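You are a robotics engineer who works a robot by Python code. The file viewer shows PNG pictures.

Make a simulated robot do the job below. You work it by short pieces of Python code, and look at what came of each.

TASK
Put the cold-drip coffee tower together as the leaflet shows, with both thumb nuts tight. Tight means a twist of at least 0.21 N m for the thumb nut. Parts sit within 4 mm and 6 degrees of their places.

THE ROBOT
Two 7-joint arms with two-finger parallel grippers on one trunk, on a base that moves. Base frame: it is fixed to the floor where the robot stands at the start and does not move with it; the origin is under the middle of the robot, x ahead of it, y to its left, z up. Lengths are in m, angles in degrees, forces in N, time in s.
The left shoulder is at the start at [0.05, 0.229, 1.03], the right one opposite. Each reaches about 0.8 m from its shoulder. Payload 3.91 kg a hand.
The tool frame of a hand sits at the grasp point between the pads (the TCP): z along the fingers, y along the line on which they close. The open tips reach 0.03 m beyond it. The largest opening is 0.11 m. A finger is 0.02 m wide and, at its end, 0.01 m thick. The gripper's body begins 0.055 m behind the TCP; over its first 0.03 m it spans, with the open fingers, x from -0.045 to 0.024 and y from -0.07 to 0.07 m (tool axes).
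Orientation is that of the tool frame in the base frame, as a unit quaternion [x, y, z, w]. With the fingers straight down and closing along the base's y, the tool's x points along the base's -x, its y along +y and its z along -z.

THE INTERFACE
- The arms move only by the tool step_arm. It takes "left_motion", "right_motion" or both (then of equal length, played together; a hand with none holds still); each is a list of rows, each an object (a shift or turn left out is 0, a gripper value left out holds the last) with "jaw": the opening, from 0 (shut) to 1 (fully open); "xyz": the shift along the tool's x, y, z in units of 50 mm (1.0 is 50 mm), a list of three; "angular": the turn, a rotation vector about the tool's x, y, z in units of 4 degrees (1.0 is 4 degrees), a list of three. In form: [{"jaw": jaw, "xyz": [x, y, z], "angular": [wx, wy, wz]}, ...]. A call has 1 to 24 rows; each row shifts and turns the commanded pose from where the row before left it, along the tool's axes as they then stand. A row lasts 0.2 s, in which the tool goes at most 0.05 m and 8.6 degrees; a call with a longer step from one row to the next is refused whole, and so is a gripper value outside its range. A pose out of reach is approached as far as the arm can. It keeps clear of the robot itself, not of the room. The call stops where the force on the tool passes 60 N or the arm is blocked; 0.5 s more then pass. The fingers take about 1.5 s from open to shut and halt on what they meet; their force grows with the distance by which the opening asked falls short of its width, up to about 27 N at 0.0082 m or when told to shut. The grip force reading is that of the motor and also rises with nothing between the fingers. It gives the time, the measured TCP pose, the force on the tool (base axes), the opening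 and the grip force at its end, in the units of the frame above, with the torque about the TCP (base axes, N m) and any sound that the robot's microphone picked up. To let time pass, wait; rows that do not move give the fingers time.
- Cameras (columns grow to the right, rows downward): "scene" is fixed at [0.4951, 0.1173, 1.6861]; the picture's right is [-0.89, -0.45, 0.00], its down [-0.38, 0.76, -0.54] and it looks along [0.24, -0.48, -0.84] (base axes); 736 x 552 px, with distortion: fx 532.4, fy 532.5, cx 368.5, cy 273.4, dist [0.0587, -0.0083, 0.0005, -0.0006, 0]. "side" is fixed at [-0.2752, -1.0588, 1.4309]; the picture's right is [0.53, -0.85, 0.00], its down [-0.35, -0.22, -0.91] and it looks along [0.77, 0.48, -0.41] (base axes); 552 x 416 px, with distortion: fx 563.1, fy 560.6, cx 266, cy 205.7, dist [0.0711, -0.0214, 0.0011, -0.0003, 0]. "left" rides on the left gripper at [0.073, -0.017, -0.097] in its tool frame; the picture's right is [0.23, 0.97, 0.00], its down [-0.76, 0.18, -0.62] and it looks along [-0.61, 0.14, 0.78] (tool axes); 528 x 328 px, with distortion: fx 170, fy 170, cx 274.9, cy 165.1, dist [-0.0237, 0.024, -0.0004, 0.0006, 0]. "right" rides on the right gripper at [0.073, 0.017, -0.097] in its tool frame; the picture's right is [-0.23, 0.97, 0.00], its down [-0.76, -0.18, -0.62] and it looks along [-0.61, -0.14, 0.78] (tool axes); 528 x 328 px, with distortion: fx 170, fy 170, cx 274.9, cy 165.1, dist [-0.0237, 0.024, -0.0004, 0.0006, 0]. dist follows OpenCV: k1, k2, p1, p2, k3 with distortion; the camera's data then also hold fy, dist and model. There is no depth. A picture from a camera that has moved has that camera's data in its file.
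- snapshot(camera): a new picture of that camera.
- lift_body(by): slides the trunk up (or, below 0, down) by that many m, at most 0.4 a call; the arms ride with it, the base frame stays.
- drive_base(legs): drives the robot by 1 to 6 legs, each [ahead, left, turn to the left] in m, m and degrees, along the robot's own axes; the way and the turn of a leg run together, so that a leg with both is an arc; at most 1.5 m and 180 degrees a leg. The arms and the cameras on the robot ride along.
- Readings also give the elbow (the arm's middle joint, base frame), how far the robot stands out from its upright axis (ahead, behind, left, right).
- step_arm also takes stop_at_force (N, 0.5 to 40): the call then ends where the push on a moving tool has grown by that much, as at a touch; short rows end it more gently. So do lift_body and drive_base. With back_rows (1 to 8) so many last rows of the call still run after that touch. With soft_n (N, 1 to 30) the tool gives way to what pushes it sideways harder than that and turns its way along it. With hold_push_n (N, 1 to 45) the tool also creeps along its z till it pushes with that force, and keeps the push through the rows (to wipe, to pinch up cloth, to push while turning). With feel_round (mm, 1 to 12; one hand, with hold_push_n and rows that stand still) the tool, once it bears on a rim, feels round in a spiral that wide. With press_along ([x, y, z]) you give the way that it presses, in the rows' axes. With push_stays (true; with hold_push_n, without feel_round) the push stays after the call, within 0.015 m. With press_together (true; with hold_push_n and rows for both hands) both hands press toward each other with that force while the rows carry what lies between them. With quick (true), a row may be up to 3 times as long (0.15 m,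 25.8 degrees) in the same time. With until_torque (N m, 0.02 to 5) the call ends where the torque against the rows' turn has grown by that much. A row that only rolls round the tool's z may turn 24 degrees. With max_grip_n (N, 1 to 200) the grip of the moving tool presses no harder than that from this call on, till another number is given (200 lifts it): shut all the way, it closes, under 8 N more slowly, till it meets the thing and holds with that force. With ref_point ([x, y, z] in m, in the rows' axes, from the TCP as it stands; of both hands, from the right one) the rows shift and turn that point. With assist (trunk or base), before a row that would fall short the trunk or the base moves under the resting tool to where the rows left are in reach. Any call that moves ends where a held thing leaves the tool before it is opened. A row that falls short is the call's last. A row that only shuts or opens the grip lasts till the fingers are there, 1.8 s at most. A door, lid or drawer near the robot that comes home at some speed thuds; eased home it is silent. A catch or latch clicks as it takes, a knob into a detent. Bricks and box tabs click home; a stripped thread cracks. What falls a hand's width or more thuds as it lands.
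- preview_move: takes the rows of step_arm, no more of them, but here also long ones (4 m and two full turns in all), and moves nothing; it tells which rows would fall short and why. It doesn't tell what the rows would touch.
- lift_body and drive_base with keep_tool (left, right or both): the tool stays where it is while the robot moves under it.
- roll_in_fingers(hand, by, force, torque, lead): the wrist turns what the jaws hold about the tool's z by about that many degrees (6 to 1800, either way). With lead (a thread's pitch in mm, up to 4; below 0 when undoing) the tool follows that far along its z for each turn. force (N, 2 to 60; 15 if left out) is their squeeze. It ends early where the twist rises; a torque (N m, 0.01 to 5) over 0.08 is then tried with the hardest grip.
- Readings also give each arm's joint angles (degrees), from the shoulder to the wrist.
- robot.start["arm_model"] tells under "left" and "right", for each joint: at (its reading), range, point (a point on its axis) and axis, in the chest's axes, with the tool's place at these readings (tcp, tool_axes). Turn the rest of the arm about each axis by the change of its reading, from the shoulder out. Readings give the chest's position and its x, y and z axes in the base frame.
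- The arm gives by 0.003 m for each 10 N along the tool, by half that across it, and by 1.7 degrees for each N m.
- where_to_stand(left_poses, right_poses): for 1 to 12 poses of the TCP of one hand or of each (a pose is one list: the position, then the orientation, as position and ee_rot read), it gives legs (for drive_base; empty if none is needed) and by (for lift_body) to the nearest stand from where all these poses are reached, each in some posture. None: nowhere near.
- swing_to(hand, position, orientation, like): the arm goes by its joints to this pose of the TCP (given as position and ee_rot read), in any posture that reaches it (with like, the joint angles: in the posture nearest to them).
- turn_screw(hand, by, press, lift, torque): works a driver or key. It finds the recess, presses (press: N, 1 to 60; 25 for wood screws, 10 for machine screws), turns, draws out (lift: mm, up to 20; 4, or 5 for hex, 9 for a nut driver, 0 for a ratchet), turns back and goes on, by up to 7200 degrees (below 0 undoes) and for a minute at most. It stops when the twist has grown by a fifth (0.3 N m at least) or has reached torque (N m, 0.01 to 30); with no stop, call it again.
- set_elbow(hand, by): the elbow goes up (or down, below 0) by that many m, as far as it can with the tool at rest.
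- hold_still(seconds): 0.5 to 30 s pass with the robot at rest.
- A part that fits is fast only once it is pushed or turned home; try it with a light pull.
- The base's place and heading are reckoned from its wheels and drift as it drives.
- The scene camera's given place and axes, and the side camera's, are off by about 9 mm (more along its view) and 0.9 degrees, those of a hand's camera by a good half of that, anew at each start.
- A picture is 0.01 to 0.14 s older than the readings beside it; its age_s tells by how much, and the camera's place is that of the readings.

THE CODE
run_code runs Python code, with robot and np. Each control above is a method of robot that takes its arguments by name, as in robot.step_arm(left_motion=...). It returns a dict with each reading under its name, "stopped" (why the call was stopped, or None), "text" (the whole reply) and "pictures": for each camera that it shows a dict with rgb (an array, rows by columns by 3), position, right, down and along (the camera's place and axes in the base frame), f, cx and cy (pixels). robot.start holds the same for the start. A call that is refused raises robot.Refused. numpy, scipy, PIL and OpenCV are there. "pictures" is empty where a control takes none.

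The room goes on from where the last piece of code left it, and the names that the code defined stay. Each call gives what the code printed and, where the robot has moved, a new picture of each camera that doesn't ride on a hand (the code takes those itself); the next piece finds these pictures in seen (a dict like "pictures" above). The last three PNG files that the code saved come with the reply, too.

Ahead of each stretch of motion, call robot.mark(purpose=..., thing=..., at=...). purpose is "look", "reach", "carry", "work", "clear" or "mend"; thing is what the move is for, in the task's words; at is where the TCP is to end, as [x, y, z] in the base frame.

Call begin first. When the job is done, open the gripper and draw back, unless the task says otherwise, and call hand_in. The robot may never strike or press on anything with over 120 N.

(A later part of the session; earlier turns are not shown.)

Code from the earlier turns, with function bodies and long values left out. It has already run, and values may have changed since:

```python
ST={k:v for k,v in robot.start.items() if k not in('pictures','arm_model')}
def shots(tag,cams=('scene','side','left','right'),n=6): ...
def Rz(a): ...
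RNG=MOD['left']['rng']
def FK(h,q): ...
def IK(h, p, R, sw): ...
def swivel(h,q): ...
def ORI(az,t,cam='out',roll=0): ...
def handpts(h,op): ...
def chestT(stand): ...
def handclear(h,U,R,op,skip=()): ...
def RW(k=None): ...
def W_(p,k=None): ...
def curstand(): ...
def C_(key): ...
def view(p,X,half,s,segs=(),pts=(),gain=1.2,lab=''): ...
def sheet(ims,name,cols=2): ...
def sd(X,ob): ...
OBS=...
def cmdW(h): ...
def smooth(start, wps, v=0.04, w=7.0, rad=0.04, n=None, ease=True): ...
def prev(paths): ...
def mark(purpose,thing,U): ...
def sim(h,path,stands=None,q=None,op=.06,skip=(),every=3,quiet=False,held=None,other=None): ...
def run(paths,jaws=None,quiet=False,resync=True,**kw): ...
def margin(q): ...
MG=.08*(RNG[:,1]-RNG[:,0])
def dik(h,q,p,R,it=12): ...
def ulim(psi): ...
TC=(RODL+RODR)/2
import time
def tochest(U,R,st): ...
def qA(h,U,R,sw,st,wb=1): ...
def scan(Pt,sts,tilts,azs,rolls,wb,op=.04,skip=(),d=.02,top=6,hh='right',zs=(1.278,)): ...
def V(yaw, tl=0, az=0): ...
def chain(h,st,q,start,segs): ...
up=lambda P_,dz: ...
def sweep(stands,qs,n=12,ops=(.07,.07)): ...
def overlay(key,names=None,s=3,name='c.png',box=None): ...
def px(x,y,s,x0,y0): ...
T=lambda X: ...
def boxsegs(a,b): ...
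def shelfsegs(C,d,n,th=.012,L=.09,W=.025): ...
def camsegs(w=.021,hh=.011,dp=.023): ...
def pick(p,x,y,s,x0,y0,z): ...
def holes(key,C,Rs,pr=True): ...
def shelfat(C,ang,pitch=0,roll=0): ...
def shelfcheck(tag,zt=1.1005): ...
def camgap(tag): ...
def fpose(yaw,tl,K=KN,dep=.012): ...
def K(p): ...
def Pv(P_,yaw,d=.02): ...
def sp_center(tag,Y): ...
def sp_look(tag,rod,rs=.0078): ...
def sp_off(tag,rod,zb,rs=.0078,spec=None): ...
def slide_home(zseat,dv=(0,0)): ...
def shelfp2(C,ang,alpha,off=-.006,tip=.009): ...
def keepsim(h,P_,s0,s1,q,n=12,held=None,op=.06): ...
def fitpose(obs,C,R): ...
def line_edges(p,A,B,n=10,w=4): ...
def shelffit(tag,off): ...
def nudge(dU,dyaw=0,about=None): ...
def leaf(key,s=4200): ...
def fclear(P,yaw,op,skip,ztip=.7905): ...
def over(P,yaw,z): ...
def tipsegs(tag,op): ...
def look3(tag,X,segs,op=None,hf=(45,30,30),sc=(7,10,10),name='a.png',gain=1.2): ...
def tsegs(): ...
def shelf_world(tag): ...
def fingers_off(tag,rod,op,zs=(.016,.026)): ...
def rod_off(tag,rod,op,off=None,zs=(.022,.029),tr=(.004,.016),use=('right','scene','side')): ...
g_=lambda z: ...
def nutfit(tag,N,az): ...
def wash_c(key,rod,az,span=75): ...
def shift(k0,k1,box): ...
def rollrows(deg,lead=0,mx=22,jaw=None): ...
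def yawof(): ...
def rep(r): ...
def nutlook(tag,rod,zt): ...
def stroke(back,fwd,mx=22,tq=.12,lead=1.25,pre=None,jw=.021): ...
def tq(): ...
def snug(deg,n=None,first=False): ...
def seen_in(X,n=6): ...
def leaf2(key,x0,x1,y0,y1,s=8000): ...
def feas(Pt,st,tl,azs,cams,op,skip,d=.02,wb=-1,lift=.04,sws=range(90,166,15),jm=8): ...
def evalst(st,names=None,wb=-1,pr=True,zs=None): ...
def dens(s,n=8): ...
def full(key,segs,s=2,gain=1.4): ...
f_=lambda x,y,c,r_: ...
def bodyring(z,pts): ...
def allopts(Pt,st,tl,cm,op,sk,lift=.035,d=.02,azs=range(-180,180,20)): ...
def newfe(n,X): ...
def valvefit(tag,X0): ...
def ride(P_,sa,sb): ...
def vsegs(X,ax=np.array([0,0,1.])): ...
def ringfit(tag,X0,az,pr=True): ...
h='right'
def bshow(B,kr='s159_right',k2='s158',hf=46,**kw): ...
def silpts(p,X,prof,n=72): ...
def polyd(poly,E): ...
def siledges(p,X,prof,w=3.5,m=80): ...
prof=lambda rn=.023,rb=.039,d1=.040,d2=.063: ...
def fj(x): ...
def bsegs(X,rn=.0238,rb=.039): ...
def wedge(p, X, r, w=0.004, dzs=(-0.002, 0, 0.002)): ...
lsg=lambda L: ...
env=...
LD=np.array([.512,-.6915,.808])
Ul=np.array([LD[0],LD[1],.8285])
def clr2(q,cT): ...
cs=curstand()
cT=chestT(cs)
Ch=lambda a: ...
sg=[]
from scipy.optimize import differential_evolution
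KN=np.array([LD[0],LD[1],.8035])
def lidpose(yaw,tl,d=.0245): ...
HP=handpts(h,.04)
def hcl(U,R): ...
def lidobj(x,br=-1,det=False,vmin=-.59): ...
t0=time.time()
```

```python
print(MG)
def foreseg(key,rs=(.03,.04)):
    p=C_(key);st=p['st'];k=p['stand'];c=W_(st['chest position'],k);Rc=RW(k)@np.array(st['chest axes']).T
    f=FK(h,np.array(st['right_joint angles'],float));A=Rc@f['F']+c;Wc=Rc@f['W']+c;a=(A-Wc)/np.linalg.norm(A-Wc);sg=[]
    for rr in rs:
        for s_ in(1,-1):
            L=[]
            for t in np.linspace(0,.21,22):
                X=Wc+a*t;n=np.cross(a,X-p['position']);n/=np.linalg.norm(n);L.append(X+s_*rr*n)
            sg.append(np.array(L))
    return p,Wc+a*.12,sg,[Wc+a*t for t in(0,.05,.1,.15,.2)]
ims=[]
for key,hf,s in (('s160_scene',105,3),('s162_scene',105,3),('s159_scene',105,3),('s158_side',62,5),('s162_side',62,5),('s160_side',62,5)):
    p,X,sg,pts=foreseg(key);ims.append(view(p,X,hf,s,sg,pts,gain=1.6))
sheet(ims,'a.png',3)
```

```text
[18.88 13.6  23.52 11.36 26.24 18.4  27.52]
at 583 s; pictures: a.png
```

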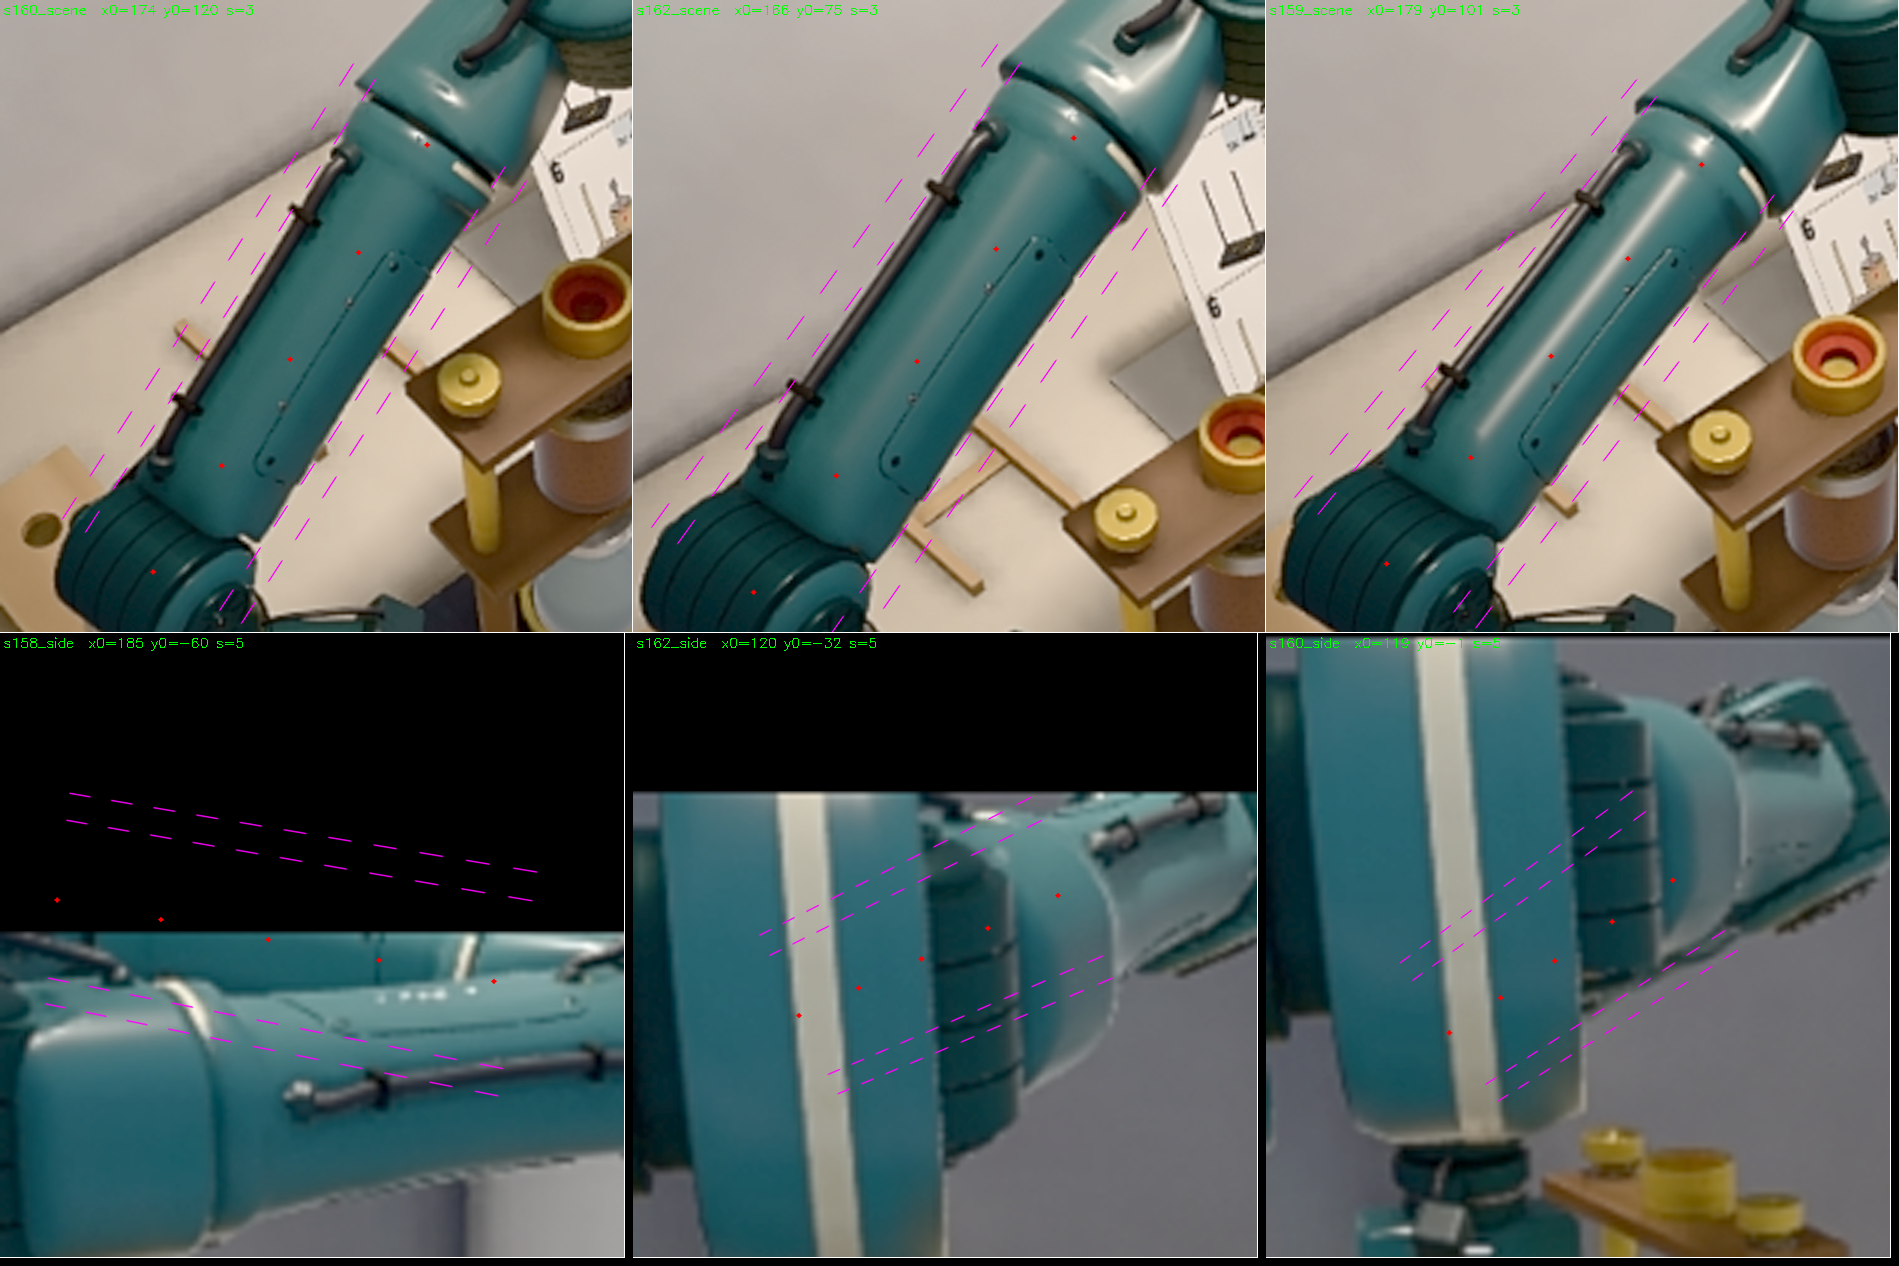

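```python
def clr2(q,cT):
    f=FK(h,q);c,Rc=cT;t=np.linspace(0,1,25)[:,None]
    X=(f['F']+(f['W']-f['F'])*t)@Rc.T+c;return float((sd(X,OBS['leaflet'])-np.linspace(.034,.031,25)).min())
soft=lambda q: float((np.minimum(q-RNG[:,0],RNG[:,1]-q)-MG).min())
def lidobj(x,wb=-1,det=False):
    psi,vc,z,yaw,tl,sw=x;U,R=lidpose(yaw,tl);cT=chestT((ulim(psi)-.003,vc,psi,z))
    qs=[q for q in IK(h,cT[1].T@(U-cT[0]),cT[1].T@R,sw) if q[5]*wb>0 and q[2]<0 and (q[0]>-10)]
    if not qs: return 1
    q=max(qs,key=margin);c=clr2(q,cT);w,l=hcl(U,R);pen=max(0,-soft(q))*.002+max(0,28-q[3])*.002
    if det: return dict(arm=round(c,4),wall=round(float(w),4),lf=round(float(l),4),q=q.round().astype(int).tolist(),U=U.round(4).tolist())
    return -min(c,w+.004,l)-.05*(c+w)+pen
t0=time.time()
for wb in(-1,1):
  for psir,vmin in (((64,76),-.55),((64,76),-.59),((76,90),-.56),((76,90),-.59),((70,90),-.62)):
    s=differential_evolution(lidobj,[psir,(vmin,-.45),(1.13,1.283),(80,280),(-30,10),(130,220)],args=(wb,),seed=2,maxiter=45,popsize=10,tol=1e-4,polish=False)
    print(wb,s.x.round(3).tolist(),round(-s.fun,4),lidobj(s.x,wb,det=True),round(time.time()-t0))
```

```text
-1 [75.887, -0.55, 1.219, 105.637, -14.92, 163.914] 0.0166 {'arm': 0.0157, 'wall': 0.0113, 'lf': 0.0383, 'q': [29, 93, -104, 50, 137, -42, 91], 'U': [0.5103, -0.6854, 0.8272]} 6
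-1 [75.755, -0.589, 1.23, 119.834, -9.862, 158.242] 0.0186 {'arm': 0.0171, 'wall': 0.0134, 'lf': 0.0369, 'q': [53, 92, -123, 52, 136, -41, 77], 'U': [0.5099, -0.6879, 0.8276]} 12
-1 [83.982, -0.56, 1.192, 107.306, -18.663, 172.04] 0.0187 {'arm': 0.0171, 'wall': 0.0134, 'lf': 0.035, 'q': [39, 103, -122, 62, 137, -36, 94], 'U': [0.5097, -0.684, 0.8267]} 20
-1 [85.431, -0.589, 1.187, 114.465, -14.899, 167.417] 0.0199 {'arm': 0.0183, 'wall': 0.0144, 'lf': 0.0333, 'q': [43, 107, -122, 66, 136, -35, 87], 'U': [0.5094, -0.6858, 0.8272]} 29
-1 [86.24, -0.617, 1.169, 130.723, -6.961, 156.839] 0.022 {'arm': 0.0203, 'wall': 0.0162, 'lf': 0.0319, 'q': [53, 113, -123, 67, 137, -40, 65], 'U': [0.5101, -0.6892, 0.8278]} 37
1 [75.648, -0.542, 1.2, 133.567, -4.987, 179.948] 0.0216 {'arm': 0.0198, 'wall': 0.0159, 'lf': 0.0312, 'q': [-7, 96, -83, 49, -4, 42, -144], 'U': [0.5105, -0.69, 0.8279]} 45
1 [75.233, -0.585, 1.195, 140.926, -2.886, 168.142] 0.024 {'arm': 0.022, 'wall': 0.018, 'lf': 0.0261, 'q': [-1, 97, -77, 51, -18, 44, -142], 'U': [0.511, -0.6907, 0.828]} 52
1 [82.153, -0.559, 1.186, 132.911, -7.166, 182.223] 0.0236 {'arm': 0.0218, 'wall': 0.0176, 'lf': 0.0281, 'q': [27, 102, -120, 59, -3, 36, -144], 'U': [0.5099, -0.6893, 0.8278]} 60
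1 [84.064, -0.587, 1.202, 135.308, -7.627, 182.769] 0.0257 {'arm': 0.0237, 'wall': 0.0195, 'lf': 0.0236, 'q': [27, 101, -120, 61, -3, 33, -144], 'U': [0.5097, -0.6892, 0.8278]} 69
1 [80.953, -0.617, 1.213, 142.741, -3.207, 172.609] 0.0259 {'arm': 0.0276, 'wall': 0.0195, 'lf': 0.0235, 'q': [27, 97, -110, 55, -13, 39, -144], 'U': [0.5109, -0.6907, 0.828]} 77
at 583 s; pictures: none, as the robot has not moved
```

```python
def selfm(q,cT,U,R,dsw):
    sw=swivel(h,q)%360
    for s_ in np.arange(1,abs(dsw)+.1,1)*np.sign(dsw):
        qs=IK(h,cT[1].T@(U-cT[0]),cT[1].T@R,sw+s_)
        if not qs: break
        qn=min(qs,key=lambda a:np.abs(a-q).max())
        if np.abs(qn-q).max()>25: print('   selfm stop at',sw+s_);break
        q=qn
    return q
SL=(-.248,-.562,84,1.284);cTL=chestT(SL)
for yaw,tl in((110,-16),(115,-14),(120,-12),(110,-19)):
  for z in(1.17,1.19,1.21):
    U_,R_=lidpose(yaw,tl);cT_=chestT((*SL[:3],z));o=[]
    for sw in range(140,190,2):
        for q in IK(h,cT_[1].T@(U_-cT_[0]),cT_[1].T@R_,sw):
            if q[5]<0 and q[2]<0 and q[0]>-10 and soft(q)>-1: o.append((round(clr2(q,cT_),4),sw,q.round().astype(int).tolist()))
    print(yaw,tl,z,max(o) if o else None,np.round(hcl(U_,R_),4))
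Ulg,Rl=lidpose(110,-17)
P0=cmdW(h);Hv=(np.array([.495,-.68,1.13]),Rl)
pA=smooth(P0,[(np.array([P0[0][0],P0[0][1],1.25]),P0[1]),(np.array([.30,-.47,1.235]),V(-165)),Hv],v=.04,w=8,rad=.035)
qA=sim(h,pA,op=.06,every=2)
qB=keepsim(h,Hv,curstand(),SL,qA)
```

```text
110 -16 1.17 (0.0151, 168, [40, 107, -120, 63, 138, -38, 87]) [0.0132 0.0348]
110 -16 1.19 None [0.0132 0.0348]
110 -16 1.21 None [0.0132 0.0348]
115 -14 1.17 (0.014, 164, [47, 109, -123, 63, 136, -38, 81]) [0.0141 0.0339]
115 -14 1.19 None [0.0141 0.0339]
115 -14 1.21 None [0.0141 0.0339]
120 -12 1.17 None [0.015  0.0344]
120 -12 1.19 None [0.015  0.0344]
120 -12 1.21 None [0.015  0.0344]
110 -19 1.17 (0.013, 172, [31, 106, -114, 65, 137, -36, 91]) [0.0147 0.0329]
110 -19 1.19 (0.014, 172, [38, 103, -121, 62, 137, -35, 92]) [0.0147 0.0329]
110 -19 1.21 None [0.0147 0.0329]
   1 [ 0.156 -0.301  1.248] [ 135   71 -110  118  113 -102   46] sw 90 err 0.0 (0.154, 'blueT') (0.033, 'blueT')  0.338
   3 [ 0.199 -0.352  1.245] [ 139   82 -112  119  109 -110   52] sw 80 err 0.0 (0.156, 'blueT') (0.03, 'blueT')  0.338
   5 [ 0.242 -0.402  1.241] [  67   94  -39  117  105 -114   55] sw 75 err 0.0 (0.177, 'blueT') (0.074, 'blueT')  0.338
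   7 [ 0.285 -0.452  1.236] [  63  107  -42  112  106 -107   55] sw 83 err 0.0 (0.214, 'blueT') (0.136, 'blueT')  0.338
   9 [ 0.322 -0.494  1.223] [  61  114  -48  108  104 -101   58] sw 90 err 0.0 (0.207, 'wall') (0.16, 'leaflet')  0.338
   11 [ 0.356 -0.531  1.205] [ 60 117 -53 104 100 -96  64] sw 95 err 0.0 (0.182, 'wall') (0.131, 'leaflet')  0.338
   13 [ 0.391 -0.568  1.186] [ 58 118 -58  98  96 -92  71] sw 99 err 0.0 (0.154, 'wall') (0.108, 'leaflet')  0.338
   15 [ 0.425 -0.604  1.168] [ 56 117 -62  90  93 -88  79] sw 102 err 0.0 (0.125, 'wall') (0.094, 'leaflet')  0.338
   17 [ 0.459 -0.641  1.149] [ 55 114 -65  79  91 -86  87] sw 105 err 0.0 (0.092, 'wall') (0.068, 'wall')  0.338
   19 [ 0.489 -0.674  1.133] [ 53 110 -67  68  89 -84  93] sw 107 err 0.0 (0.062, 'wall') (0.035, 'wall')  0.338
   20 [ 0.495 -0.68   1.13 ] [ 53 109 -67  65  89 -84  94] sw 107 err 0.0 (0.056, 'wall') (0.028, 'wall')  0.338
  worst arm (0.056, 'wall') hand (0.006, 'blueT') held (9, '') arms 0.338 err 0.0 end [ 53 109 -67  65  89 -84  94] sw 107
  worst arm (0.055, 'wall') hand (0.028, 'wall') held (9, '') arms 0.338 err 0.0 end [ 60 134 -89  78  97 -77  99] sw 119
at 583 s; pictures: none, as the robot has not moved
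```

```python
def trial(psi,vc,z,yaw,tl,swh,pr=False,hz=1.13):
    S=(ulim(psi)-.005,vc,psi,1.284);cT=chestT(S);Ug_,R_=lidpose(yaw,tl);H=np.array([.505,Ug_[1],hz])
    qs=[q for q in IK(h,cT[1].T@(H-cT[0]),cT[1].T@R_,swh) if q[5]<0 and q[2]<0 and q[0]>-20]
    if not qs: return None
    q=qs[0];q00=q.copy();dz=1.284-z
    for U,R in smooth((H,R_),[(Ug_+[0,0,dz],R_)],v=.022):
        q,e=dik(h,q,cT[1].T@(U-cT[0]),cT[1].T@R)
        if pr: print(U.round(3),q.round(),round(swivel(h,q)),round(e,4))
    cT2=chestT((*S[:3],z));c=clr2(q,cT2);q2=q
    for i in range(8): q2,e=dik(h,q2,cT2[1].T@(Ug_-cT2[0]),cT2[1].T@R_)
    return round(c,4),round(clr2(q2,cT2),4),round(float(hcl(Ug_,R_)[0]),4),(psi,vc,z,yaw,tl,swh),q00.round().astype(int).tolist(),q.round().astype(int).tolist(),round(swivel(h,q))
res=[];t0=time.time()
for psi in(72,76,80,84):
  for vc in(-.565,):
    for z in(1.23,1.21,1.19,1.17):
      for yaw,tl in((110,-17),(120,-12),(135,-7),(147,0)):
        for swh in(140,150,160):
            a=trial(psi,vc,z,yaw,tl,swh)
            if a: res.append(a)
res.sort(key=lambda a:-min(a[1],a[2]+.002))
for a in res[:25]: print(a)
print(time.time()-t0)
```

```text
(0.0257, 0.026, 0.0187, (76, -0.565, 1.23, 147, 0, 140), [34, 122, -83, 60, 137, -70, 41], [60, 93, -139, 46, 163, -45, 29], 167)
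(0.0254, 0.026, 0.0187, (76, -0.565, 1.23, 147, 0, 150), [25, 122, -84, 60, 147, -67, 36], [62, 93, -141, 46, 164, -46, 28], 168)
(0.0263, 0.0262, 0.0187, (76, -0.565, 1.23, 147, 0, 160), [16, 123, -85, 60, 158, -65, 31], [59, 95, -133, 50, 155, -44, 33], 163)
(0.022, 0.0222, 0.0187, (76, -0.565, 1.21, 147, 0, 140), [34, 122, -83, 60, 137, -70, 41], [61, 94, -138, 44, 162, -49, 28], 166)
(0.0221, 0.0223, 0.0187, (76, -0.565, 1.21, 147, 0, 150), [25, 122, -84, 60, 147, -67, 36], [59, 94, -136, 44, 163, -49, 27], 167)
(0.0221, 0.0223, 0.0187, (76, -0.565, 1.21, 147, 0, 160), [16, 123, -85, 60, 158, -65, 31], [60, 94, -137, 44, 163, -49, 28], 167)
(0.0288, 0.0282, 0.0187, (80, -0.565, 1.23, 147, 0, 140), [41, 126, -92, 62, 137, -70, 39], [73, 106, -139, 56, 142, -44, 38], 154)
(0.0288, 0.0281, 0.0187, (80, -0.565, 1.23, 147, 0, 150), [33, 126, -93, 62, 147, -67, 35], [73, 106, -139, 55, 143, -44, 38], 154)
(0.0288, 0.028, 0.0187, (80, -0.565, 1.23, 147, 0, 160), [24, 126, -95, 62, 158, -64, 30], [72, 106, -139, 55, 144, -44, 37], 155)
(0.0235, 0.0246, 0.0187, (80, -0.565, 1.21, 147, 0, 140), [41, 126, -92, 62, 137, -70, 39], [76, 106, -140, 52, 143, -48, 36], 152)
(0.0237, 0.0237, 0.0187, (80, -0.565, 1.21, 147, 0, 150), [33, 126, -93, 62, 147, -67, 35], [75, 106, -140, 52, 143, -48, 35], 152)
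(0.0198, 0.0186, 0.0187, (80, -0.565, 1.23, 135, -7, 160), [22, 129, -92, 70, 151, -56, 48], [66, 99, -145, 53, 155, -37, 47], 168)
(0.0197, 0.0185, 0.0187, (80, -0.565, 1.23, 135, -7, 150), [31, 129, -91, 70, 140, -59, 54], [67, 99, -145, 53, 154, -37, 47], 167)
(0.0196, 0.0184, 0.0187, (80, -0.565, 1.23, 135, -7, 140), [40, 129, -90, 70, 129, -63, 59], [67, 99, -145, 53, 154, -37, 47], 167)
(0.019, 0.0177, 0.0187, (76, -0.565, 1.19, 147, 0, 160), [16, 123, -85, 60, 158, -65, 31], [56, 97, -128, 45, 157, -51, 30], 161)
(0.0176, 0.0176, 0.0187, (76, -0.565, 1.23, 135, -7, 140), [33, 125, -82, 68, 130, -64, 60], [48, 92, -127, 49, 157, -39, 46], 168)
(0.0177, 0.0176, 0.0187, (76, -0.565, 1.23, 135, -7, 150), [24, 126, -82, 68, 140, -60, 55], [40, 92, -120, 49, 158, -39, 46], 169)
(0.0178, 0.0176, 0.0187, (76, -0.565, 1.23, 135, -7, 160), [14, 126, -83, 68, 151, -57, 50], [39, 92, -119, 49, 158, -39, 46], 169)
(0.0188, 0.0175, 0.0187, (76, -0.565, 1.19, 147, 0, 150), [25, 122, -84, 60, 147, -67, 36], [58, 97, -130, 45, 156, -52, 30], 160)
(0.0186, 0.0174, 0.0187, (76, -0.565, 1.19, 147, 0, 140), [34, 122, -83, 60, 137, -70, 41], [60, 97, -130, 45, 155, -52, 30], 160)
(0.0174, 0.0177, 0.015, (80, -0.565, 1.23, 120, -12, 140), [38, 129, -87, 72, 122, -63, 80], [56, 96, -137, 54, 149, -35, 70], 171)
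(0.0179, 0.0179, 0.015, (80, -0.565, 1.23, 120, -12, 150), [29, 129, -88, 72, 132, -58, 76], [46, 95, -130, 54, 153, -34, 68], 173)
(0.0181, 0.0179, 0.015, (80, -0.565, 1.23, 120, -12, 160), [20, 129, -89, 72, 143, -54, 70], [42, 95, -127, 54, 155, -34, 67], 175)
(0.0193, 0.0188, 0.015, (84, -0.565, 1.23, 120, -12, 150), [35, 133, -96, 74, 132, -57, 74], [66, 103, -146, 58, 145, -33, 71], 169)
(0.0197, 0.0189, 0.015, (84, -0.565, 1.23, 120, -12, 160), [26, 132, -98, 74, 143, -53, 69], [63, 102, -146, 58, 149, -32, 69], 171)
16.979354858398438
at 583 s; pictures: none, as the robot has not moved
```

```python
def trial(psi,vc,z,yaw,tl,swh,pr=False,hz=1.13,first=False):
    S=(ulim(psi)-.005,vc,psi,z if first else 1.284);cT=chestT(S);Ug_,R_=lidpose(yaw,tl);H=np.array([.505,Ug_[1],hz])
    qs=[q for q in IK(h,cT[1].T@(H-cT[0]),cT[1].T@R_,swh) if q[5]<0 and q[2]<0 and q[0]>-30]
    if not qs: return None
    q=qs[0];q00=q.copy();dz=S[3]-z;me=0;mm=99
    for U,R in smooth((H,R_),[(Ug_+[0,0,dz],R_)],v=.022):
        q,e=dik(h,q,cT[1].T@(U-cT[0]),cT[1].T@R);me=max(me,e);mm=min(mm,margin(q))
        if pr: print(U.round(3),q.round(),round(swivel(h,q)),round(e,4),round(clr2(q,cT),3))
    cT2=chestT((*S[:3],z));c=clr2(q,cT2);q2=q
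    for i in range(6): q2,e=dik(h,q2,cT2[1].T@(Ug_-cT2[0]),cT2[1].T@R_)
    if me>.0005 or mm<8: return None
    return round(c,4),round(clr2(q2,cT2),4),round(float(hcl(Ug_,R_)[0]),4),(psi,vc,z,yaw,tl,swh,first),q00.round().astype(int).tolist(),q.round().astype(int).tolist(),round(swivel(h,q)),round(mm)
res=[];t0=time.time()
for psi in(68,72,76,80,84):
  for vc in(-.565,):
    for z in(1.22,1.20,1.18,1.16):
      for yaw,tl in((110,-17),(120,-12),(135,-7),(147,0)):
        for swh in(135,150):
          for first in(False,True):
            a=trial(psi,vc,z,yaw,tl,swh,first=first)
            if a: res.append(a)
res.sort(key=lambda a:-min(a[1],a[2]+.002))
for a in res[:30]: print(a)
print(time.time()-t0)
```

```text
(0.0172, 0.017, 0.015, (80, -0.565, 1.22, 120, -12, 150, False), [29, 129, -88, 72, 132, -58, 76], [46, 97, -127, 55, 148, -35, 70], 170, 16)
(0.0174, 0.0171, 0.015, (80, -0.565, 1.22, 120, -12, 150, True), [25, 134, -84, 70, 136, -66, 72], [44, 97, -126, 55, 149, -35, 70], 171, 14)
(0.0174, 0.017, 0.015, (84, -0.565, 1.2, 120, -12, 150, True), [29, 139, -90, 70, 137, -67, 69], [56, 106, -134, 60, 143, -35, 71], 167, 9)
(0.0171, 0.0169, 0.015, (84, -0.565, 1.2, 120, -12, 150, False), [35, 133, -96, 74, 132, -57, 74], [57, 106, -134, 60, 141, -36, 72], 166, 13)
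(0.0171, 0.0167, 0.0187, (76, -0.565, 1.22, 135, -7, 150, False), [24, 126, -82, 68, 140, -60, 55], [41, 94, -118, 50, 154, -39, 48], 166, 10)
(0.0171, 0.0167, 0.0187, (76, -0.565, 1.22, 135, -7, 150, True), [20, 130, -78, 65, 143, -67, 53], [41, 94, -118, 50, 154, -39, 48], 166, 10)
(0.0163, 0.0167, 0.015, (80, -0.565, 1.22, 120, -12, 135, True), [37, 133, -80, 70, 122, -72, 78], [57, 99, -134, 55, 142, -37, 73], 165, 13)
(0.0159, 0.0165, 0.015, (80, -0.565, 1.22, 120, -12, 135, False), [43, 129, -87, 72, 118, -66, 81], [61, 99, -136, 55, 140, -37, 74], 164, 11)
(0.0164, 0.0164, 0.0187, (76, -0.565, 1.22, 135, -7, 135, False), [38, 124, -82, 68, 125, -66, 62], [54, 95, -128, 50, 150, -40, 50], 163, 14)
(0.0166, 0.0164, 0.0187, (76, -0.565, 1.22, 135, -7, 135, True), [33, 129, -75, 65, 128, -73, 59], [51, 95, -126, 50, 151, -40, 49], 164, 13)
(0.0169, 0.0159, 0.0187, (80, -0.565, 1.2, 135, -7, 150, False), [31, 129, -91, 70, 140, -59, 54], [59, 103, -132, 56, 147, -40, 50], 161, 15)
(0.0169, 0.0159, 0.0187, (80, -0.565, 1.2, 135, -7, 150, True), [25, 135, -85, 65, 144, -69, 50], [59, 103, -132, 56, 147, -40, 50], 161, 13)
(0.0157, 0.0157, 0.0187, (72, -0.565, 1.2, 147, 0, 135, False), [30, 117, -73, 59, 132, -73, 44], [36, 90, -104, 41, 153, -53, 32], 157, 11)
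(0.0157, 0.0157, 0.0187, (72, -0.565, 1.2, 147, 0, 135, True), [23, 123, -64, 53, 136, -83, 41], [33, 90, -102, 41, 153, -53, 32], 157, 11)
(0.0157, 0.0157, 0.0187, (72, -0.565, 1.2, 147, 0, 150, False), [16, 119, -73, 59, 147, -68, 38], [30, 90, -98, 41, 153, -53, 32], 157, 11)
(0.0157, 0.0157, 0.0187, (72, -0.565, 1.2, 147, 0, 150, True), [12, 125, -68, 53, 150, -79, 36], [31, 90, -99, 41, 153, -53, 32], 157, 11)
(0.0159, 0.0159, 0.0137, (80, -0.565, 1.22, 110, -17, 150, False), [27, 128, -86, 73, 126, -60, 91], [33, 96, -114, 56, 139, -37, 90], 170, 20)
(0.016, 0.016, 0.0137, (80, -0.565, 1.22, 110, -17, 150, True), [23, 133, -81, 71, 130, -67, 87], [30, 96, -112, 56, 140, -37, 90], 171, 15)
(0.0184, 0.0186, 0.0137, (84, -0.565, 1.22, 110, -17, 150, False), [33, 132, -94, 75, 125, -59, 90], [51, 99, -136, 58, 144, -34, 87], 175, 11)
(0.0186, 0.0186, 0.0137, (84, -0.565, 1.22, 110, -17, 150, True), [28, 137, -88, 73, 130, -66, 85], [48, 99, -134, 58, 146, -34, 86], 176, 11)
(0.0169, 0.0172, 0.0137, (84, -0.565, 1.2, 110, -17, 150, False), [33, 132, -94, 75, 125, -59, 90], [48, 103, -128, 61, 136, -36, 90], 169, 16)
(0.0173, 0.0173, 0.0137, (84, -0.565, 1.2, 110, -17, 150, True), [27, 138, -87, 71, 131, -68, 84], [44, 103, -127, 61, 139, -35, 89], 171, 10)
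(0.0157, 0.0157, 0.0137, (84, -0.565, 1.18, 110, -17, 150, True), [26, 139, -86, 70, 132, -71, 82], [41, 106, -121, 64, 135, -37, 91], 168, 8)
(0.0174, 0.0156, 0.0187, (76, -0.565, 1.18, 147, 0, 150, False), [25, 122, -84, 60, 147, -67, 36], [56, 99, -124, 47, 152, -52, 32], 157, 12)
(0.0161, 0.0156, 0.015, (80, -0.565, 1.2, 120, -12, 150, True), [24, 135, -82, 68, 137, -68, 70], [40, 101, -118, 59, 144, -36, 72], 167, 12)
(0.0172, 0.0155, 0.0187, (76, -0.565, 1.18, 147, 0, 150, True), [19, 129, -77, 53, 151, -81, 34], [57, 99, -125, 47, 151, -52, 32], 156, 13)
(0.0155, 0.0155, 0.0187, (80, -0.565, 1.2, 135, -7, 135, True), [37, 134, -80, 65, 129, -75, 57], [65, 105, -134, 56, 141, -41, 53], 157, 13)
(0.0155, 0.0155, 0.015, (84, -0.565, 1.18, 120, -12, 150, False), [35, 133, -96, 74, 132, -57, 74], [52, 109, -127, 63, 138, -37, 74], 163, 15)
(0.017, 0.0154, 0.0187, (76, -0.565, 1.18, 147, 0, 135, True), [29, 127, -71, 53, 137, -85, 39], [59, 99, -126, 47, 150, -52, 32], 156, 14)
(0.0159, 0.0154, 0.015, (80, -0.565, 1.2, 120, -12, 150, False), [29, 129, -88, 72, 132, -58, 76], [42, 101, -120, 59, 142, -37, 73], 166, 19)
21.834842681884766
at 583 s; pictures: none, as the robot has not moved
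```

```python
SL=(-.262,-.565,76,1.284);cTL=chestT(SL)
Ulg,Rl=lidpose(132,-8)
P0=cmdW(h);Hv=(np.array([.492,-.685,1.13]),Rl)
pA=smooth(P0,[(np.array([P0[0][0],P0[0][1],1.238]),P0[1]),(np.array([.185,-.35,1.232]),V(-125)),(np.array([.26,-.44,1.17]),V(-155)),Hv],v=.038,w=8,rad=.025)
qA=sim(h,pA,op=.06,every=1)
qB=keepsim(h,Hv,curstand(),SL,qA)
qC=selfm(qB,cTL,*Hv,140-swivel(h,qB));print(qC.round(),(cTL[1]@(FK(h,qC)['E']-FK(h,qB)['E'])).round(3))
pD=smooth(Hv,[(np.array([.506,Ulg[1],1.06]),Rl),(Ulg+[0,0,.074],Rl)],v=.022)
qD=sim(h,pD,stands=SL,q=qC,op=.04,every=2,skip=('lid',))
print('final',clr2(qD,chestT((*SL[:3],1.21))))
Rt=Rz(np.radians(110))@Rl;Ut=np.array([TC[0],TC[1],1.203])-Rt[:,2]*.0245
pE=smooth(pD[-1],[(np.array([.506,Ulg[1],1.10]),Rl),(np.array([.44,-.62,1.17]),Rz(np.radians(20))@Rl),(np.array([.22,-.38,1.25]),Rz(np.radians(90))@Rl),(Ut+[0,0,.03],Rt),(Ut,Rt)],v=.035)
qE=sim(h,pE,stands=SL,q=qD,op=.02,every=2,skip=('lid',))
prev({h:pA})
```

```text
0 [ 0.144 -0.288  1.22 ] [ 130   69 -111  120  111  -97   44] sw 93 err 0.0 (0.126, 'blueT') (0.005, 'blueT')  0.338
   1 [ 0.158 -0.309  1.236] [ 134   73 -111  120  112 -102   46] sw 89 err 0.0 (0.142, 'blueT') (0.021, 'blueT')  0.338
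   2 [ 0.178 -0.339  1.233] [ 137   80 -112  122  110 -106   49] sw 84 err 0.0 (0.14, 'blueT') (0.018, 'blueT')  0.338
   3 [ 0.197 -0.365  1.222] [ 138   87 -113  123  106 -109   52] sw 79 err 0.0 (0.136, 'blueT') (0.013, 'blueT')  0.338
   4 [ 0.216 -0.387  1.206] [ 137   93 -113  123  102 -111   54] sw 75 err 0.0 (0.133, 'blueT') (0.04, 'blueT')  0.338
   5 [ 0.235 -0.41   1.191] [ 136   99 -112  123   98 -113   56] sw 72 err 0.0 (0.137, 'blueT') (0.066, 'blueT')  0.338
   6 [ 0.254 -0.432  1.176] [ 127  103 -105  122   94 -112   57] sw 72 err 0.0 (0.146, 'blueT') (0.088, 'shU')  0.338
   7 [ 0.276 -0.456  1.167] [ 125  107 -103  120   91 -113   57] sw 70 err 0.0 (0.167, 'blueT') (0.108, 'shU')  0.338
   8 [ 0.299 -0.482  1.163] [ 119  110  -97  116   88 -112   57] sw 71 err 0.0 (0.193, 'blueT') (0.117, 'leaflet')  0.338
   9 [ 0.323 -0.507  1.159] [ 117  113  -95  112   85 -111   57] sw 71 err 0.0 (0.207, 'wall') (0.103, 'leaflet')  0.338
   10 [ 0.347 -0.532  1.155] [ 114  114  -94  107   83 -110   58] sw 71 err 0.0 (0.187, 'wall') (0.087, 'leaflet')  0.338
   11 [ 0.371 -0.557  1.151] [ 112  115  -92  102   80 -109   59] sw 71 err 0.0 (0.166, 'wall') (0.076, 'leaflet')  0.338
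   12 [ 0.395 -0.582  1.147] [ 111  115  -91   96   78 -107   60] sw 72 err 0.0 (0.146, 'wall') (0.071, 'leaflet')  0.338
   13 [ 0.418 -0.607  1.143] [ 109  115  -91   90   76 -105   61] sw 72 err 0.0 (0.125, 'wall') (0.068, 'leaflet')  0.338
   14 [ 0.442 -0.632  1.139] [ 108  113  -91   82   74 -103   62] sw 73 err 0.0 (0.104, 'wall') (0.067, 'leaflet')  0.338
   15 [ 0.466 -0.657  1.135] [ 108  111  -90   74   72 -101   63] sw 73 err 0.0 (0.083, 'wall') (0.066, 'wall')  0.338
   16 [ 0.484 -0.676  1.131] [107 109 -91  66  71 -99  64] sw 74 err 0.0 (0.067, 'wall') (0.045, 'wall')  0.338
   17 [ 0.492 -0.685  1.13 ] [107 108 -91  62  71 -98  64] sw 74 err 0.0 (0.06, 'wall') (0.036, 'wall')  0.338
  worst arm (0.06, 'wall') hand (0.005, 'blueT') held (9, '') arms 0.338 err 0.0 end [107 108 -91  62  71 -98  64] sw 74
  worst arm (0.057, 'wall') hand (0.036, 'wall') held (9, '') arms 0.338 err 0.0 end [ 102  122  -85   74   72 -100   73] sw 74
[ 34. 127. -82.  74. 126. -63.  67.] [-0.002  0.053  0.172]
   1 [ 0.498 -0.687  1.1  ] [ 35 124 -85  72 126 -60  67] sw 140 err 0.0 (0.053, 'wall') (0.03, 'wall')  0.338
   3 [ 0.505 -0.689  1.061] [ 37 119 -89  69 126 -56  66] sw 142 err 0.0 (0.047, 'wall') (0.023, 'wall')  0.338
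   5 [ 0.507 -0.689  1.022] [ 39 114 -94  67 127 -52  66] sw 145 err 0.0 (0.044, 'wall') (0.021, 'wall')  0.338
   7 [ 0.508 -0.689  0.983] [  41  110 -100   64  130  -48   64] sw 148 err 0.0 (0.044, 'wall') (0.02, 'wall')  0.338
   9 [ 0.509 -0.689  0.943] [  43  104 -108   59  135  -44   62] sw 153 err 0.0 (0.044, 'wall') (0.019, 'wall')  0.338
   11 [ 0.51  -0.689  0.909] [  46   98 -117   54  142  -40   58] sw 159 err 0.0 (0.044, 'wall') (0.018, 'wall')  0.338
   12 [ 0.51  -0.689  0.902] [  47   97 -119   53  144  -40   57] sw 161 err 0.0 (0.044, 'wall') (0.018, 'wall')  0.338
  worst arm (0.044, 'wall') hand (0.018, 'wall') held (9, '') arms 0.338 err 0.0 end [  47   97 -119   53  144  -40   57] sw 161
final 0.015083695473885814
   1 [ 0.509 -0.689  0.954] [  46  106 -107   61  131  -45   64] sw 150 err 0.0 (0.043, 'wall') (0.019, 'wall')  0.338
   3 [ 0.507 -0.689  1.022] [ 43 114 -96  67 124 -53  67] sw 142 err 0.0 (0.044, 'wall') (0.02, 'wall')  0.338
   5 [ 0.505 -0.687  1.089] [ 40 121 -86  70 122 -61  67] sw 137 err 0.0 (0.046, 'wall') (0.023, 'wall')  0.338
   7 [ 0.472 -0.654  1.136] [ 38 130 -78  82 120 -63  65] sw 133 err 0.0 (0.079, 'wall') (0.062, 'wall')  0.338
   9 [ 0.433 -0.612  1.171] [ 38 136 -70  94 118 -65  63] sw 130 err 0.0 (0.119, 'wall') (0.099, 'leaflet')  0.338
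   11 [ 0.39  -0.566  1.188] [ 38 139 -64 105 116 -67  60] sw 126 err 0.0 (0.161, 'wall') (0.112, 'leaflet')  0.338
   13 [ 0.348 -0.52   1.203] [ 40 139 -55 113 116 -69  58] sw 122 err 0.0 (0.188, 'self') (0.134, 'leaflet')  0.338
   15 [ 0.306 -0.473  1.219] [ 39 137 -46 119 116 -73  56] sw 118 err 0.0 (0.195, 'self') (0.162, 'blueT')  0.338
   17 [ 0.263 -0.427  1.234] [ 36 133 -33 122 117 -76  54] sw 115 err 0.0 (0.187, 'blueT') (0.123, 'blueT')  0.338
   19 [ 0.22  -0.38   1.249] [ 27 127 -17 123 119 -79  52] sw 113 err 0.0 (0.17, 'blueT') (0.068, 'blueT')  0.338
   21 [ 0.176 -0.329  1.254] [ 10 126   3 122 121 -78  51] sw 116 err 0.0 (0.16, 'blueT') (0.038, 'blueT')  0.338
   23 [ 0.143 -0.292  1.239] [ -3 129  13 121 122 -72  48] sw 122 err 0.0 (0.144, 'blueT') (0.023, 'blueT')  0.338
   24 [ 0.143 -0.292  1.227] [ -4 128  12 122 120 -70  49] sw 122 err 0.0 (0.132, 'blueT') (0.011, 'blueT')  0.338
  worst arm (0.043, 'wall') hand (0.011, 'blueT') held (9, '') arms 0.338 err 0.0 end [ -4 128  12 122 120 -70  49] sw 122
every row is in reach
at 583 s; pictures: scene, side
```

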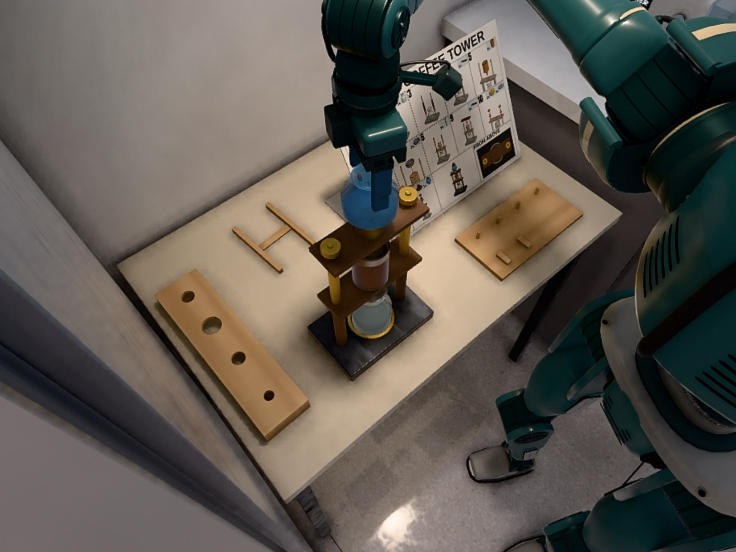

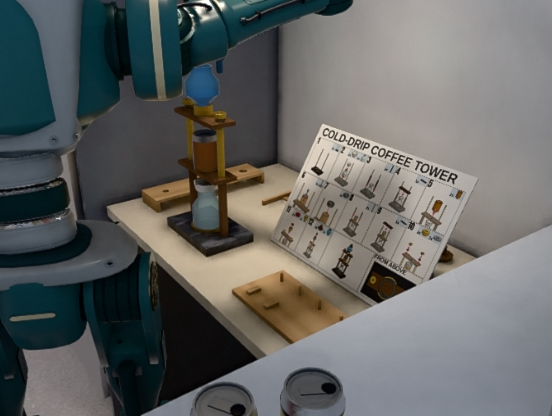

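```python
pA=smooth(P0,[(np.array([P0[0][0],P0[0][1],1.245]),P0[1]),(np.array([.21,-.37,1.24]),V(-130,12,30)),(np.array([.31,-.48,1.185]),V(-165,20,10)),Hv],v=.038,w=8,rad=.02)
qA=sim(h,pA,op=.068,every=1)
prev({h:pA})
```

```text
0 [ 0.144 -0.288  1.221] [ 131   69 -111  120  111  -97   44] sw 93 err 0.0 (0.127, 'blueT') (0.006, 'blueT')  0.338
   1 [ 0.156 -0.302  1.244] [ 135   71 -110  120  111 -101   46] sw 90 err 0.0 (0.15, 'blueT') (0.028, 'blueT')  0.338
   2 [ 0.178 -0.33   1.242] [ 138   79 -111  124  106 -105   49] sw 84 err 0.0 (0.148, 'blueT') (0.025, 'blueT')  0.338
   3 [ 0.2   -0.358  1.241] [ 141   86 -111  127  101 -109   51] sw 78 err 0.0 (0.151, 'blueT') (0.024, 'blueT')  0.338
   4 [ 0.223 -0.384  1.233] [ 141   93 -110  129   95 -112   53] sw 72 err 0.0 (0.153, 'blueT') (0.044, 'blueT')  0.338
   5 [ 0.245 -0.408  1.221] [ 132  100 -101  129   90 -113   53] sw 69 err 0.0 (0.156, 'blueT') (0.072, 'blueT')  0.338
   6 [ 0.267 -0.432  1.209] [ 131  105 -100  129   84 -113   53] sw 66 err 0.0 (0.164, 'blueT') (0.1, 'blueT')  0.338
   7 [ 0.289 -0.457  1.197] [ 128  111  -99  128   79 -112   54] sw 65 err 0.0 (0.175, 'blueT') (0.123, 'blueT')  0.338
   8 [ 0.311 -0.481  1.185] [ 126  115  -98  126   74 -110   54] sw 65 err 0.0 (0.191, 'blueT') (0.129, 'leaflet')  0.338
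   9 [ 0.333 -0.506  1.178] [ 124  117  -96  122   72 -109   55] sw 65 err 0.0 (0.215, 'blueT') (0.115, 'leaflet')  0.338
   10 [ 0.356 -0.531  1.171] [ 122  118  -95  116   71 -108   57] sw 65 err 0.0 (0.223, 'leaflet') (0.102, 'leaflet')  0.338
   11 [ 0.378 -0.557  1.164] [ 120  118  -94  110   69 -107   58] sw 65 err 0.0 (0.199, 'wall') (0.089, 'leaflet')  0.338
   12 [ 0.4   -0.582  1.158] [ 118  118  -94  103   69 -106   59] sw 66 err 0.0 (0.172, 'wall') (0.081, 'leaflet')  0.338
   13 [ 0.423 -0.607  1.151] [ 117  117  -93   95   68 -105   61] sw 67 err 0.0 (0.145, 'wall') (0.075, 'leaflet')  0.338
   14 [ 0.445 -0.632  1.144] [ 116  115  -93   86   67 -104   62] sw 67 err 0.0 (0.118, 'wall') (0.072, 'leaflet')  0.338
   15 [ 0.467 -0.657  1.137] [ 115  112  -93   76   67 -102   63] sw 68 err 0.0 (0.09, 'wall') (0.067, 'wall')  0.338
   16 [ 0.484 -0.676  1.132] [ 115  110  -94   67   66 -101   63] sw 69 err 0.0 (0.07, 'wall') (0.045, 'wall')  0.338
   17 [ 0.492 -0.685  1.13 ] [ 115  108  -94   62   67 -100   63] sw 69 err 0.0 (0.06, 'wall') (0.036, 'wall')  0.338
  worst arm (0.06, 'wall') hand (0.006, 'blueT') held (9, '') arms 0.338 err 0.0 end [ 115  108  -94   62   67 -100   63] sw 69
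every row is in reach
at 583 s; pictures: scene, side
```

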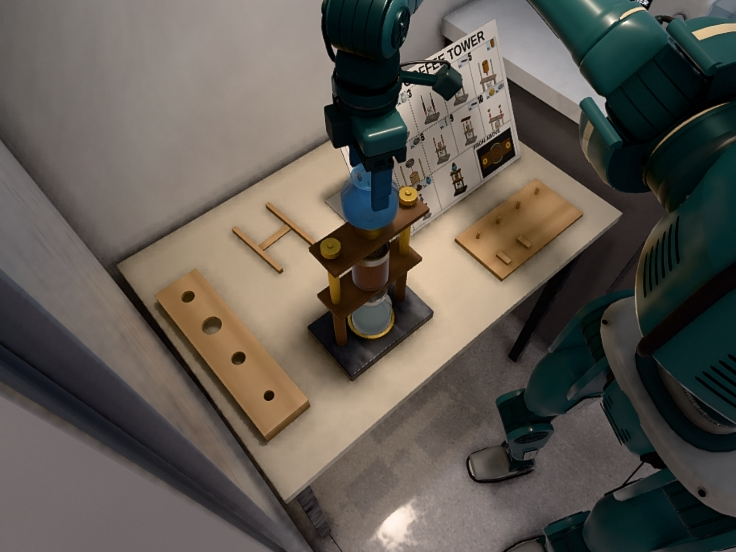

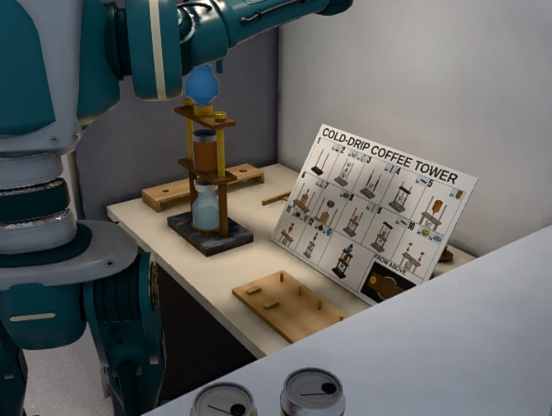

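```python
pA=smooth(P0,[(np.array([P0[0][0],P0[0][1],1.245]),P0[1]),(np.array([.23,-.32,1.232]),V(-125)),(np.array([.39,-.46,1.14]),V(-175)),Hv],v=.038,w=8,rad=.025)
qA=sim(h,pA,op=.068,every=1)
qB=keepsim(h,Hv,curstand(),SL,qA)
print(np.array(ST['left_joint angles']));sweep([SL],{'left':np.array(ST['left_joint angles'],float),'right':qA})
prev({h:pA})
```

```text
0 [ 0.144 -0.288  1.221] [ 131   69 -111  120  111  -97   44] sw 93 err 0.0 (0.127, 'blueT') (0.006, 'blueT')  0.338
   1 [ 0.164 -0.295  1.242] [ 133   70 -111  117  112 -101   43] sw 90 err 0.0 (0.148, 'blueT') (0.027, 'blueT')  0.338
   2 [ 0.198 -0.308  1.237] [ 134   75 -113  114  109 -103   43] sw 88 err 0.0 (0.144, 'blueT') (0.022, 'blueT')  0.338
   3 [ 0.232 -0.323  1.23 ] [ 135   78 -114  111  105 -105   43] sw 85 err 0.0 (0.144, 'blueT') (0.017, 'blueT')  0.338
   4 [ 0.258 -0.344  1.216] [ 135   84 -116  110  101 -106   45] sw 82 err 0.0 (0.144, 'blueT') (0.042, 'blueT')  0.338
   5 [ 0.283 -0.366  1.202] [ 135   88 -116  108   97 -107   46] sw 79 err 0.0 (0.15, 'blueT') (0.071, 'blueT')  0.338
   6 [ 0.308 -0.388  1.187] [ 135   92 -117  106   94 -108   48] sw 77 err 0.0 (0.162, 'blueT') (0.104, 'blueT')  0.338
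   7 [ 0.333 -0.41   1.173] [ 134   96 -117  103   90 -108   49] sw 75 err 0.0 (0.18, 'blueT') (0.104, 'leaflet')  0.338
   8 [ 0.358 -0.432  1.158] [ 133   98 -116   99   87 -107   50] sw 75 err 0.0 (0.164, 'wall') (0.085, 'leaflet')  0.338
   9 [ 0.383 -0.454  1.144] [ 132  100 -116   94   84 -106   52] sw 74 err 0.0 (0.141, 'wall') (0.07, 'leaflet')  0.338
   10 [ 0.401 -0.484  1.139] [ 132  103 -114   91   81 -107   53] sw 72 err 0.0 (0.126, 'wall') (0.064, 'leaflet')  0.338
   11 [ 0.416 -0.517  1.137] [ 131  106 -111   89   77 -108   55] sw 69 err 0.0 (0.116, 'wall') (0.063, 'leaflet')  0.338
   12 [ 0.431 -0.55   1.136] [ 130  108 -108   86   73 -108   56] sw 67 err 0.0 (0.106, 'wall') (0.064, 'leaflet')  0.338
   13 [ 0.446 -0.583  1.135] [ 128  109 -105   82   70 -108   58] sw 66 err 0.0 (0.095, 'wall') (0.065, 'leaflet')  0.338
   14 [ 0.461 -0.616  1.133] [ 127  110 -102   77   67 -107   59] sw 65 err 0.0 (0.084, 'wall') (0.069, 'leaflet')  0.338
   15 [ 0.476 -0.649  1.132] [ 126  110 -100   71   64 -105   60] sw 64 err 0.0 (0.073, 'wall') (0.056, 'wall')  0.338
   16 [ 0.487 -0.673  1.131] [ 125  109  -99   65   62 -104   61] sw 63 err 0.0 (0.065, 'wall') (0.042, 'wall')  0.338
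   17 [ 0.492 -0.685  1.13 ] [ 124  108  -98   62   61 -103   62] sw 63 err 0.0 (0.061, 'wall') (0.036, 'wall')  0.338
  worst arm (0.061, 'wall') hand (0.006, 'blueT') held (9, '') arms 0.338 err 0.0 end [ 124  108  -98   62   61 -103   62] sw 63
  worst arm (0.058, 'wall') hand (0.036, 'wall') held (9, '') arms 0.338 err 0.0 end [ 111  122  -86   74   65 -105   71] sw 66
[  66.7   92.2 -124.   133.2 -149.1   44.    56.4]
   ((0.185, 'self'), 'left', np.float64(0.0), [-0.495, -0.127, 0.89])
   ((0.0, 'wall'), 'right', np.float64(1.0), [0.535, -0.604, 1.13])
   ((np.float64(1.004), 'scanner'), 'b', np.float64(0.27), 0)
every row is in reach
at 583 s; pictures: scene, side
```

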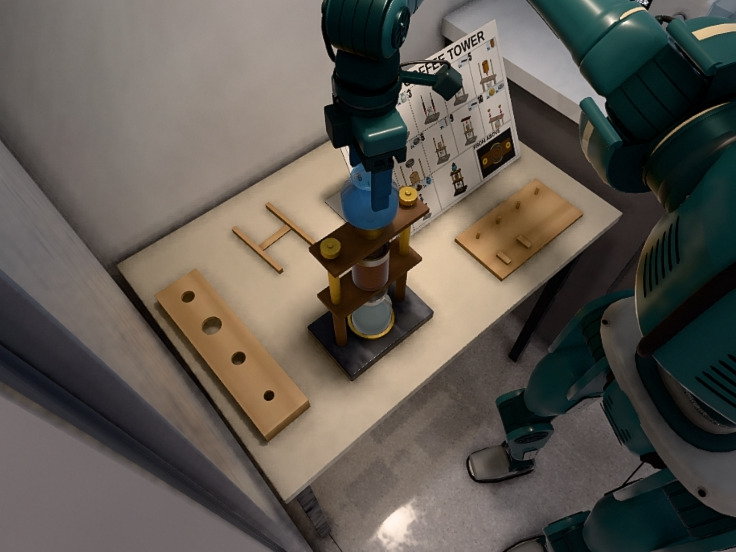

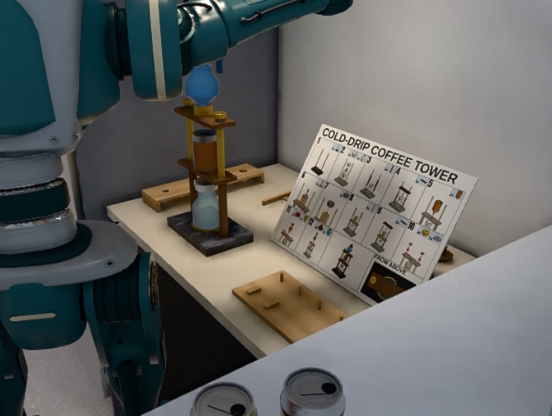

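```python
Hv=(np.array([.478,-.683,1.13]),Rl)
pA=smooth(P0,[(np.array([P0[0][0],P0[0][1],1.245]),P0[1]),(np.array([.23,-.32,1.234]),V(-125)),(np.array([.385,-.46,1.145]),V(-175)),Hv],v=.038,w=8,rad=.022)
mark('clear','blue reservoir',pA[1][0])
jw=[.068]*4+list(np.linspace(.068,.04,6))+[.04]*(len(pA)-10)
mark('reach','brown lid',Ulg)
r=run({h:pA},{h:jw},resync=False)
shots('s167')
full('s167_right',lsg(LD)+env,s=3)
```

```text
right at [ 0.478  -0.6827  1.133 ] track err mm [-0.   0.3  3. ] deg [-0.05 -0.14 -0.11]
t 586.9 stopped: None
  right F [-0.9  0.8  0.7] M [-0.05  0.03 -0.03] w 0.0407 g 0.0 q [ 112  111  -91   68   68 -101   66] sw 70
at 587 s; pictures: scene, side
```

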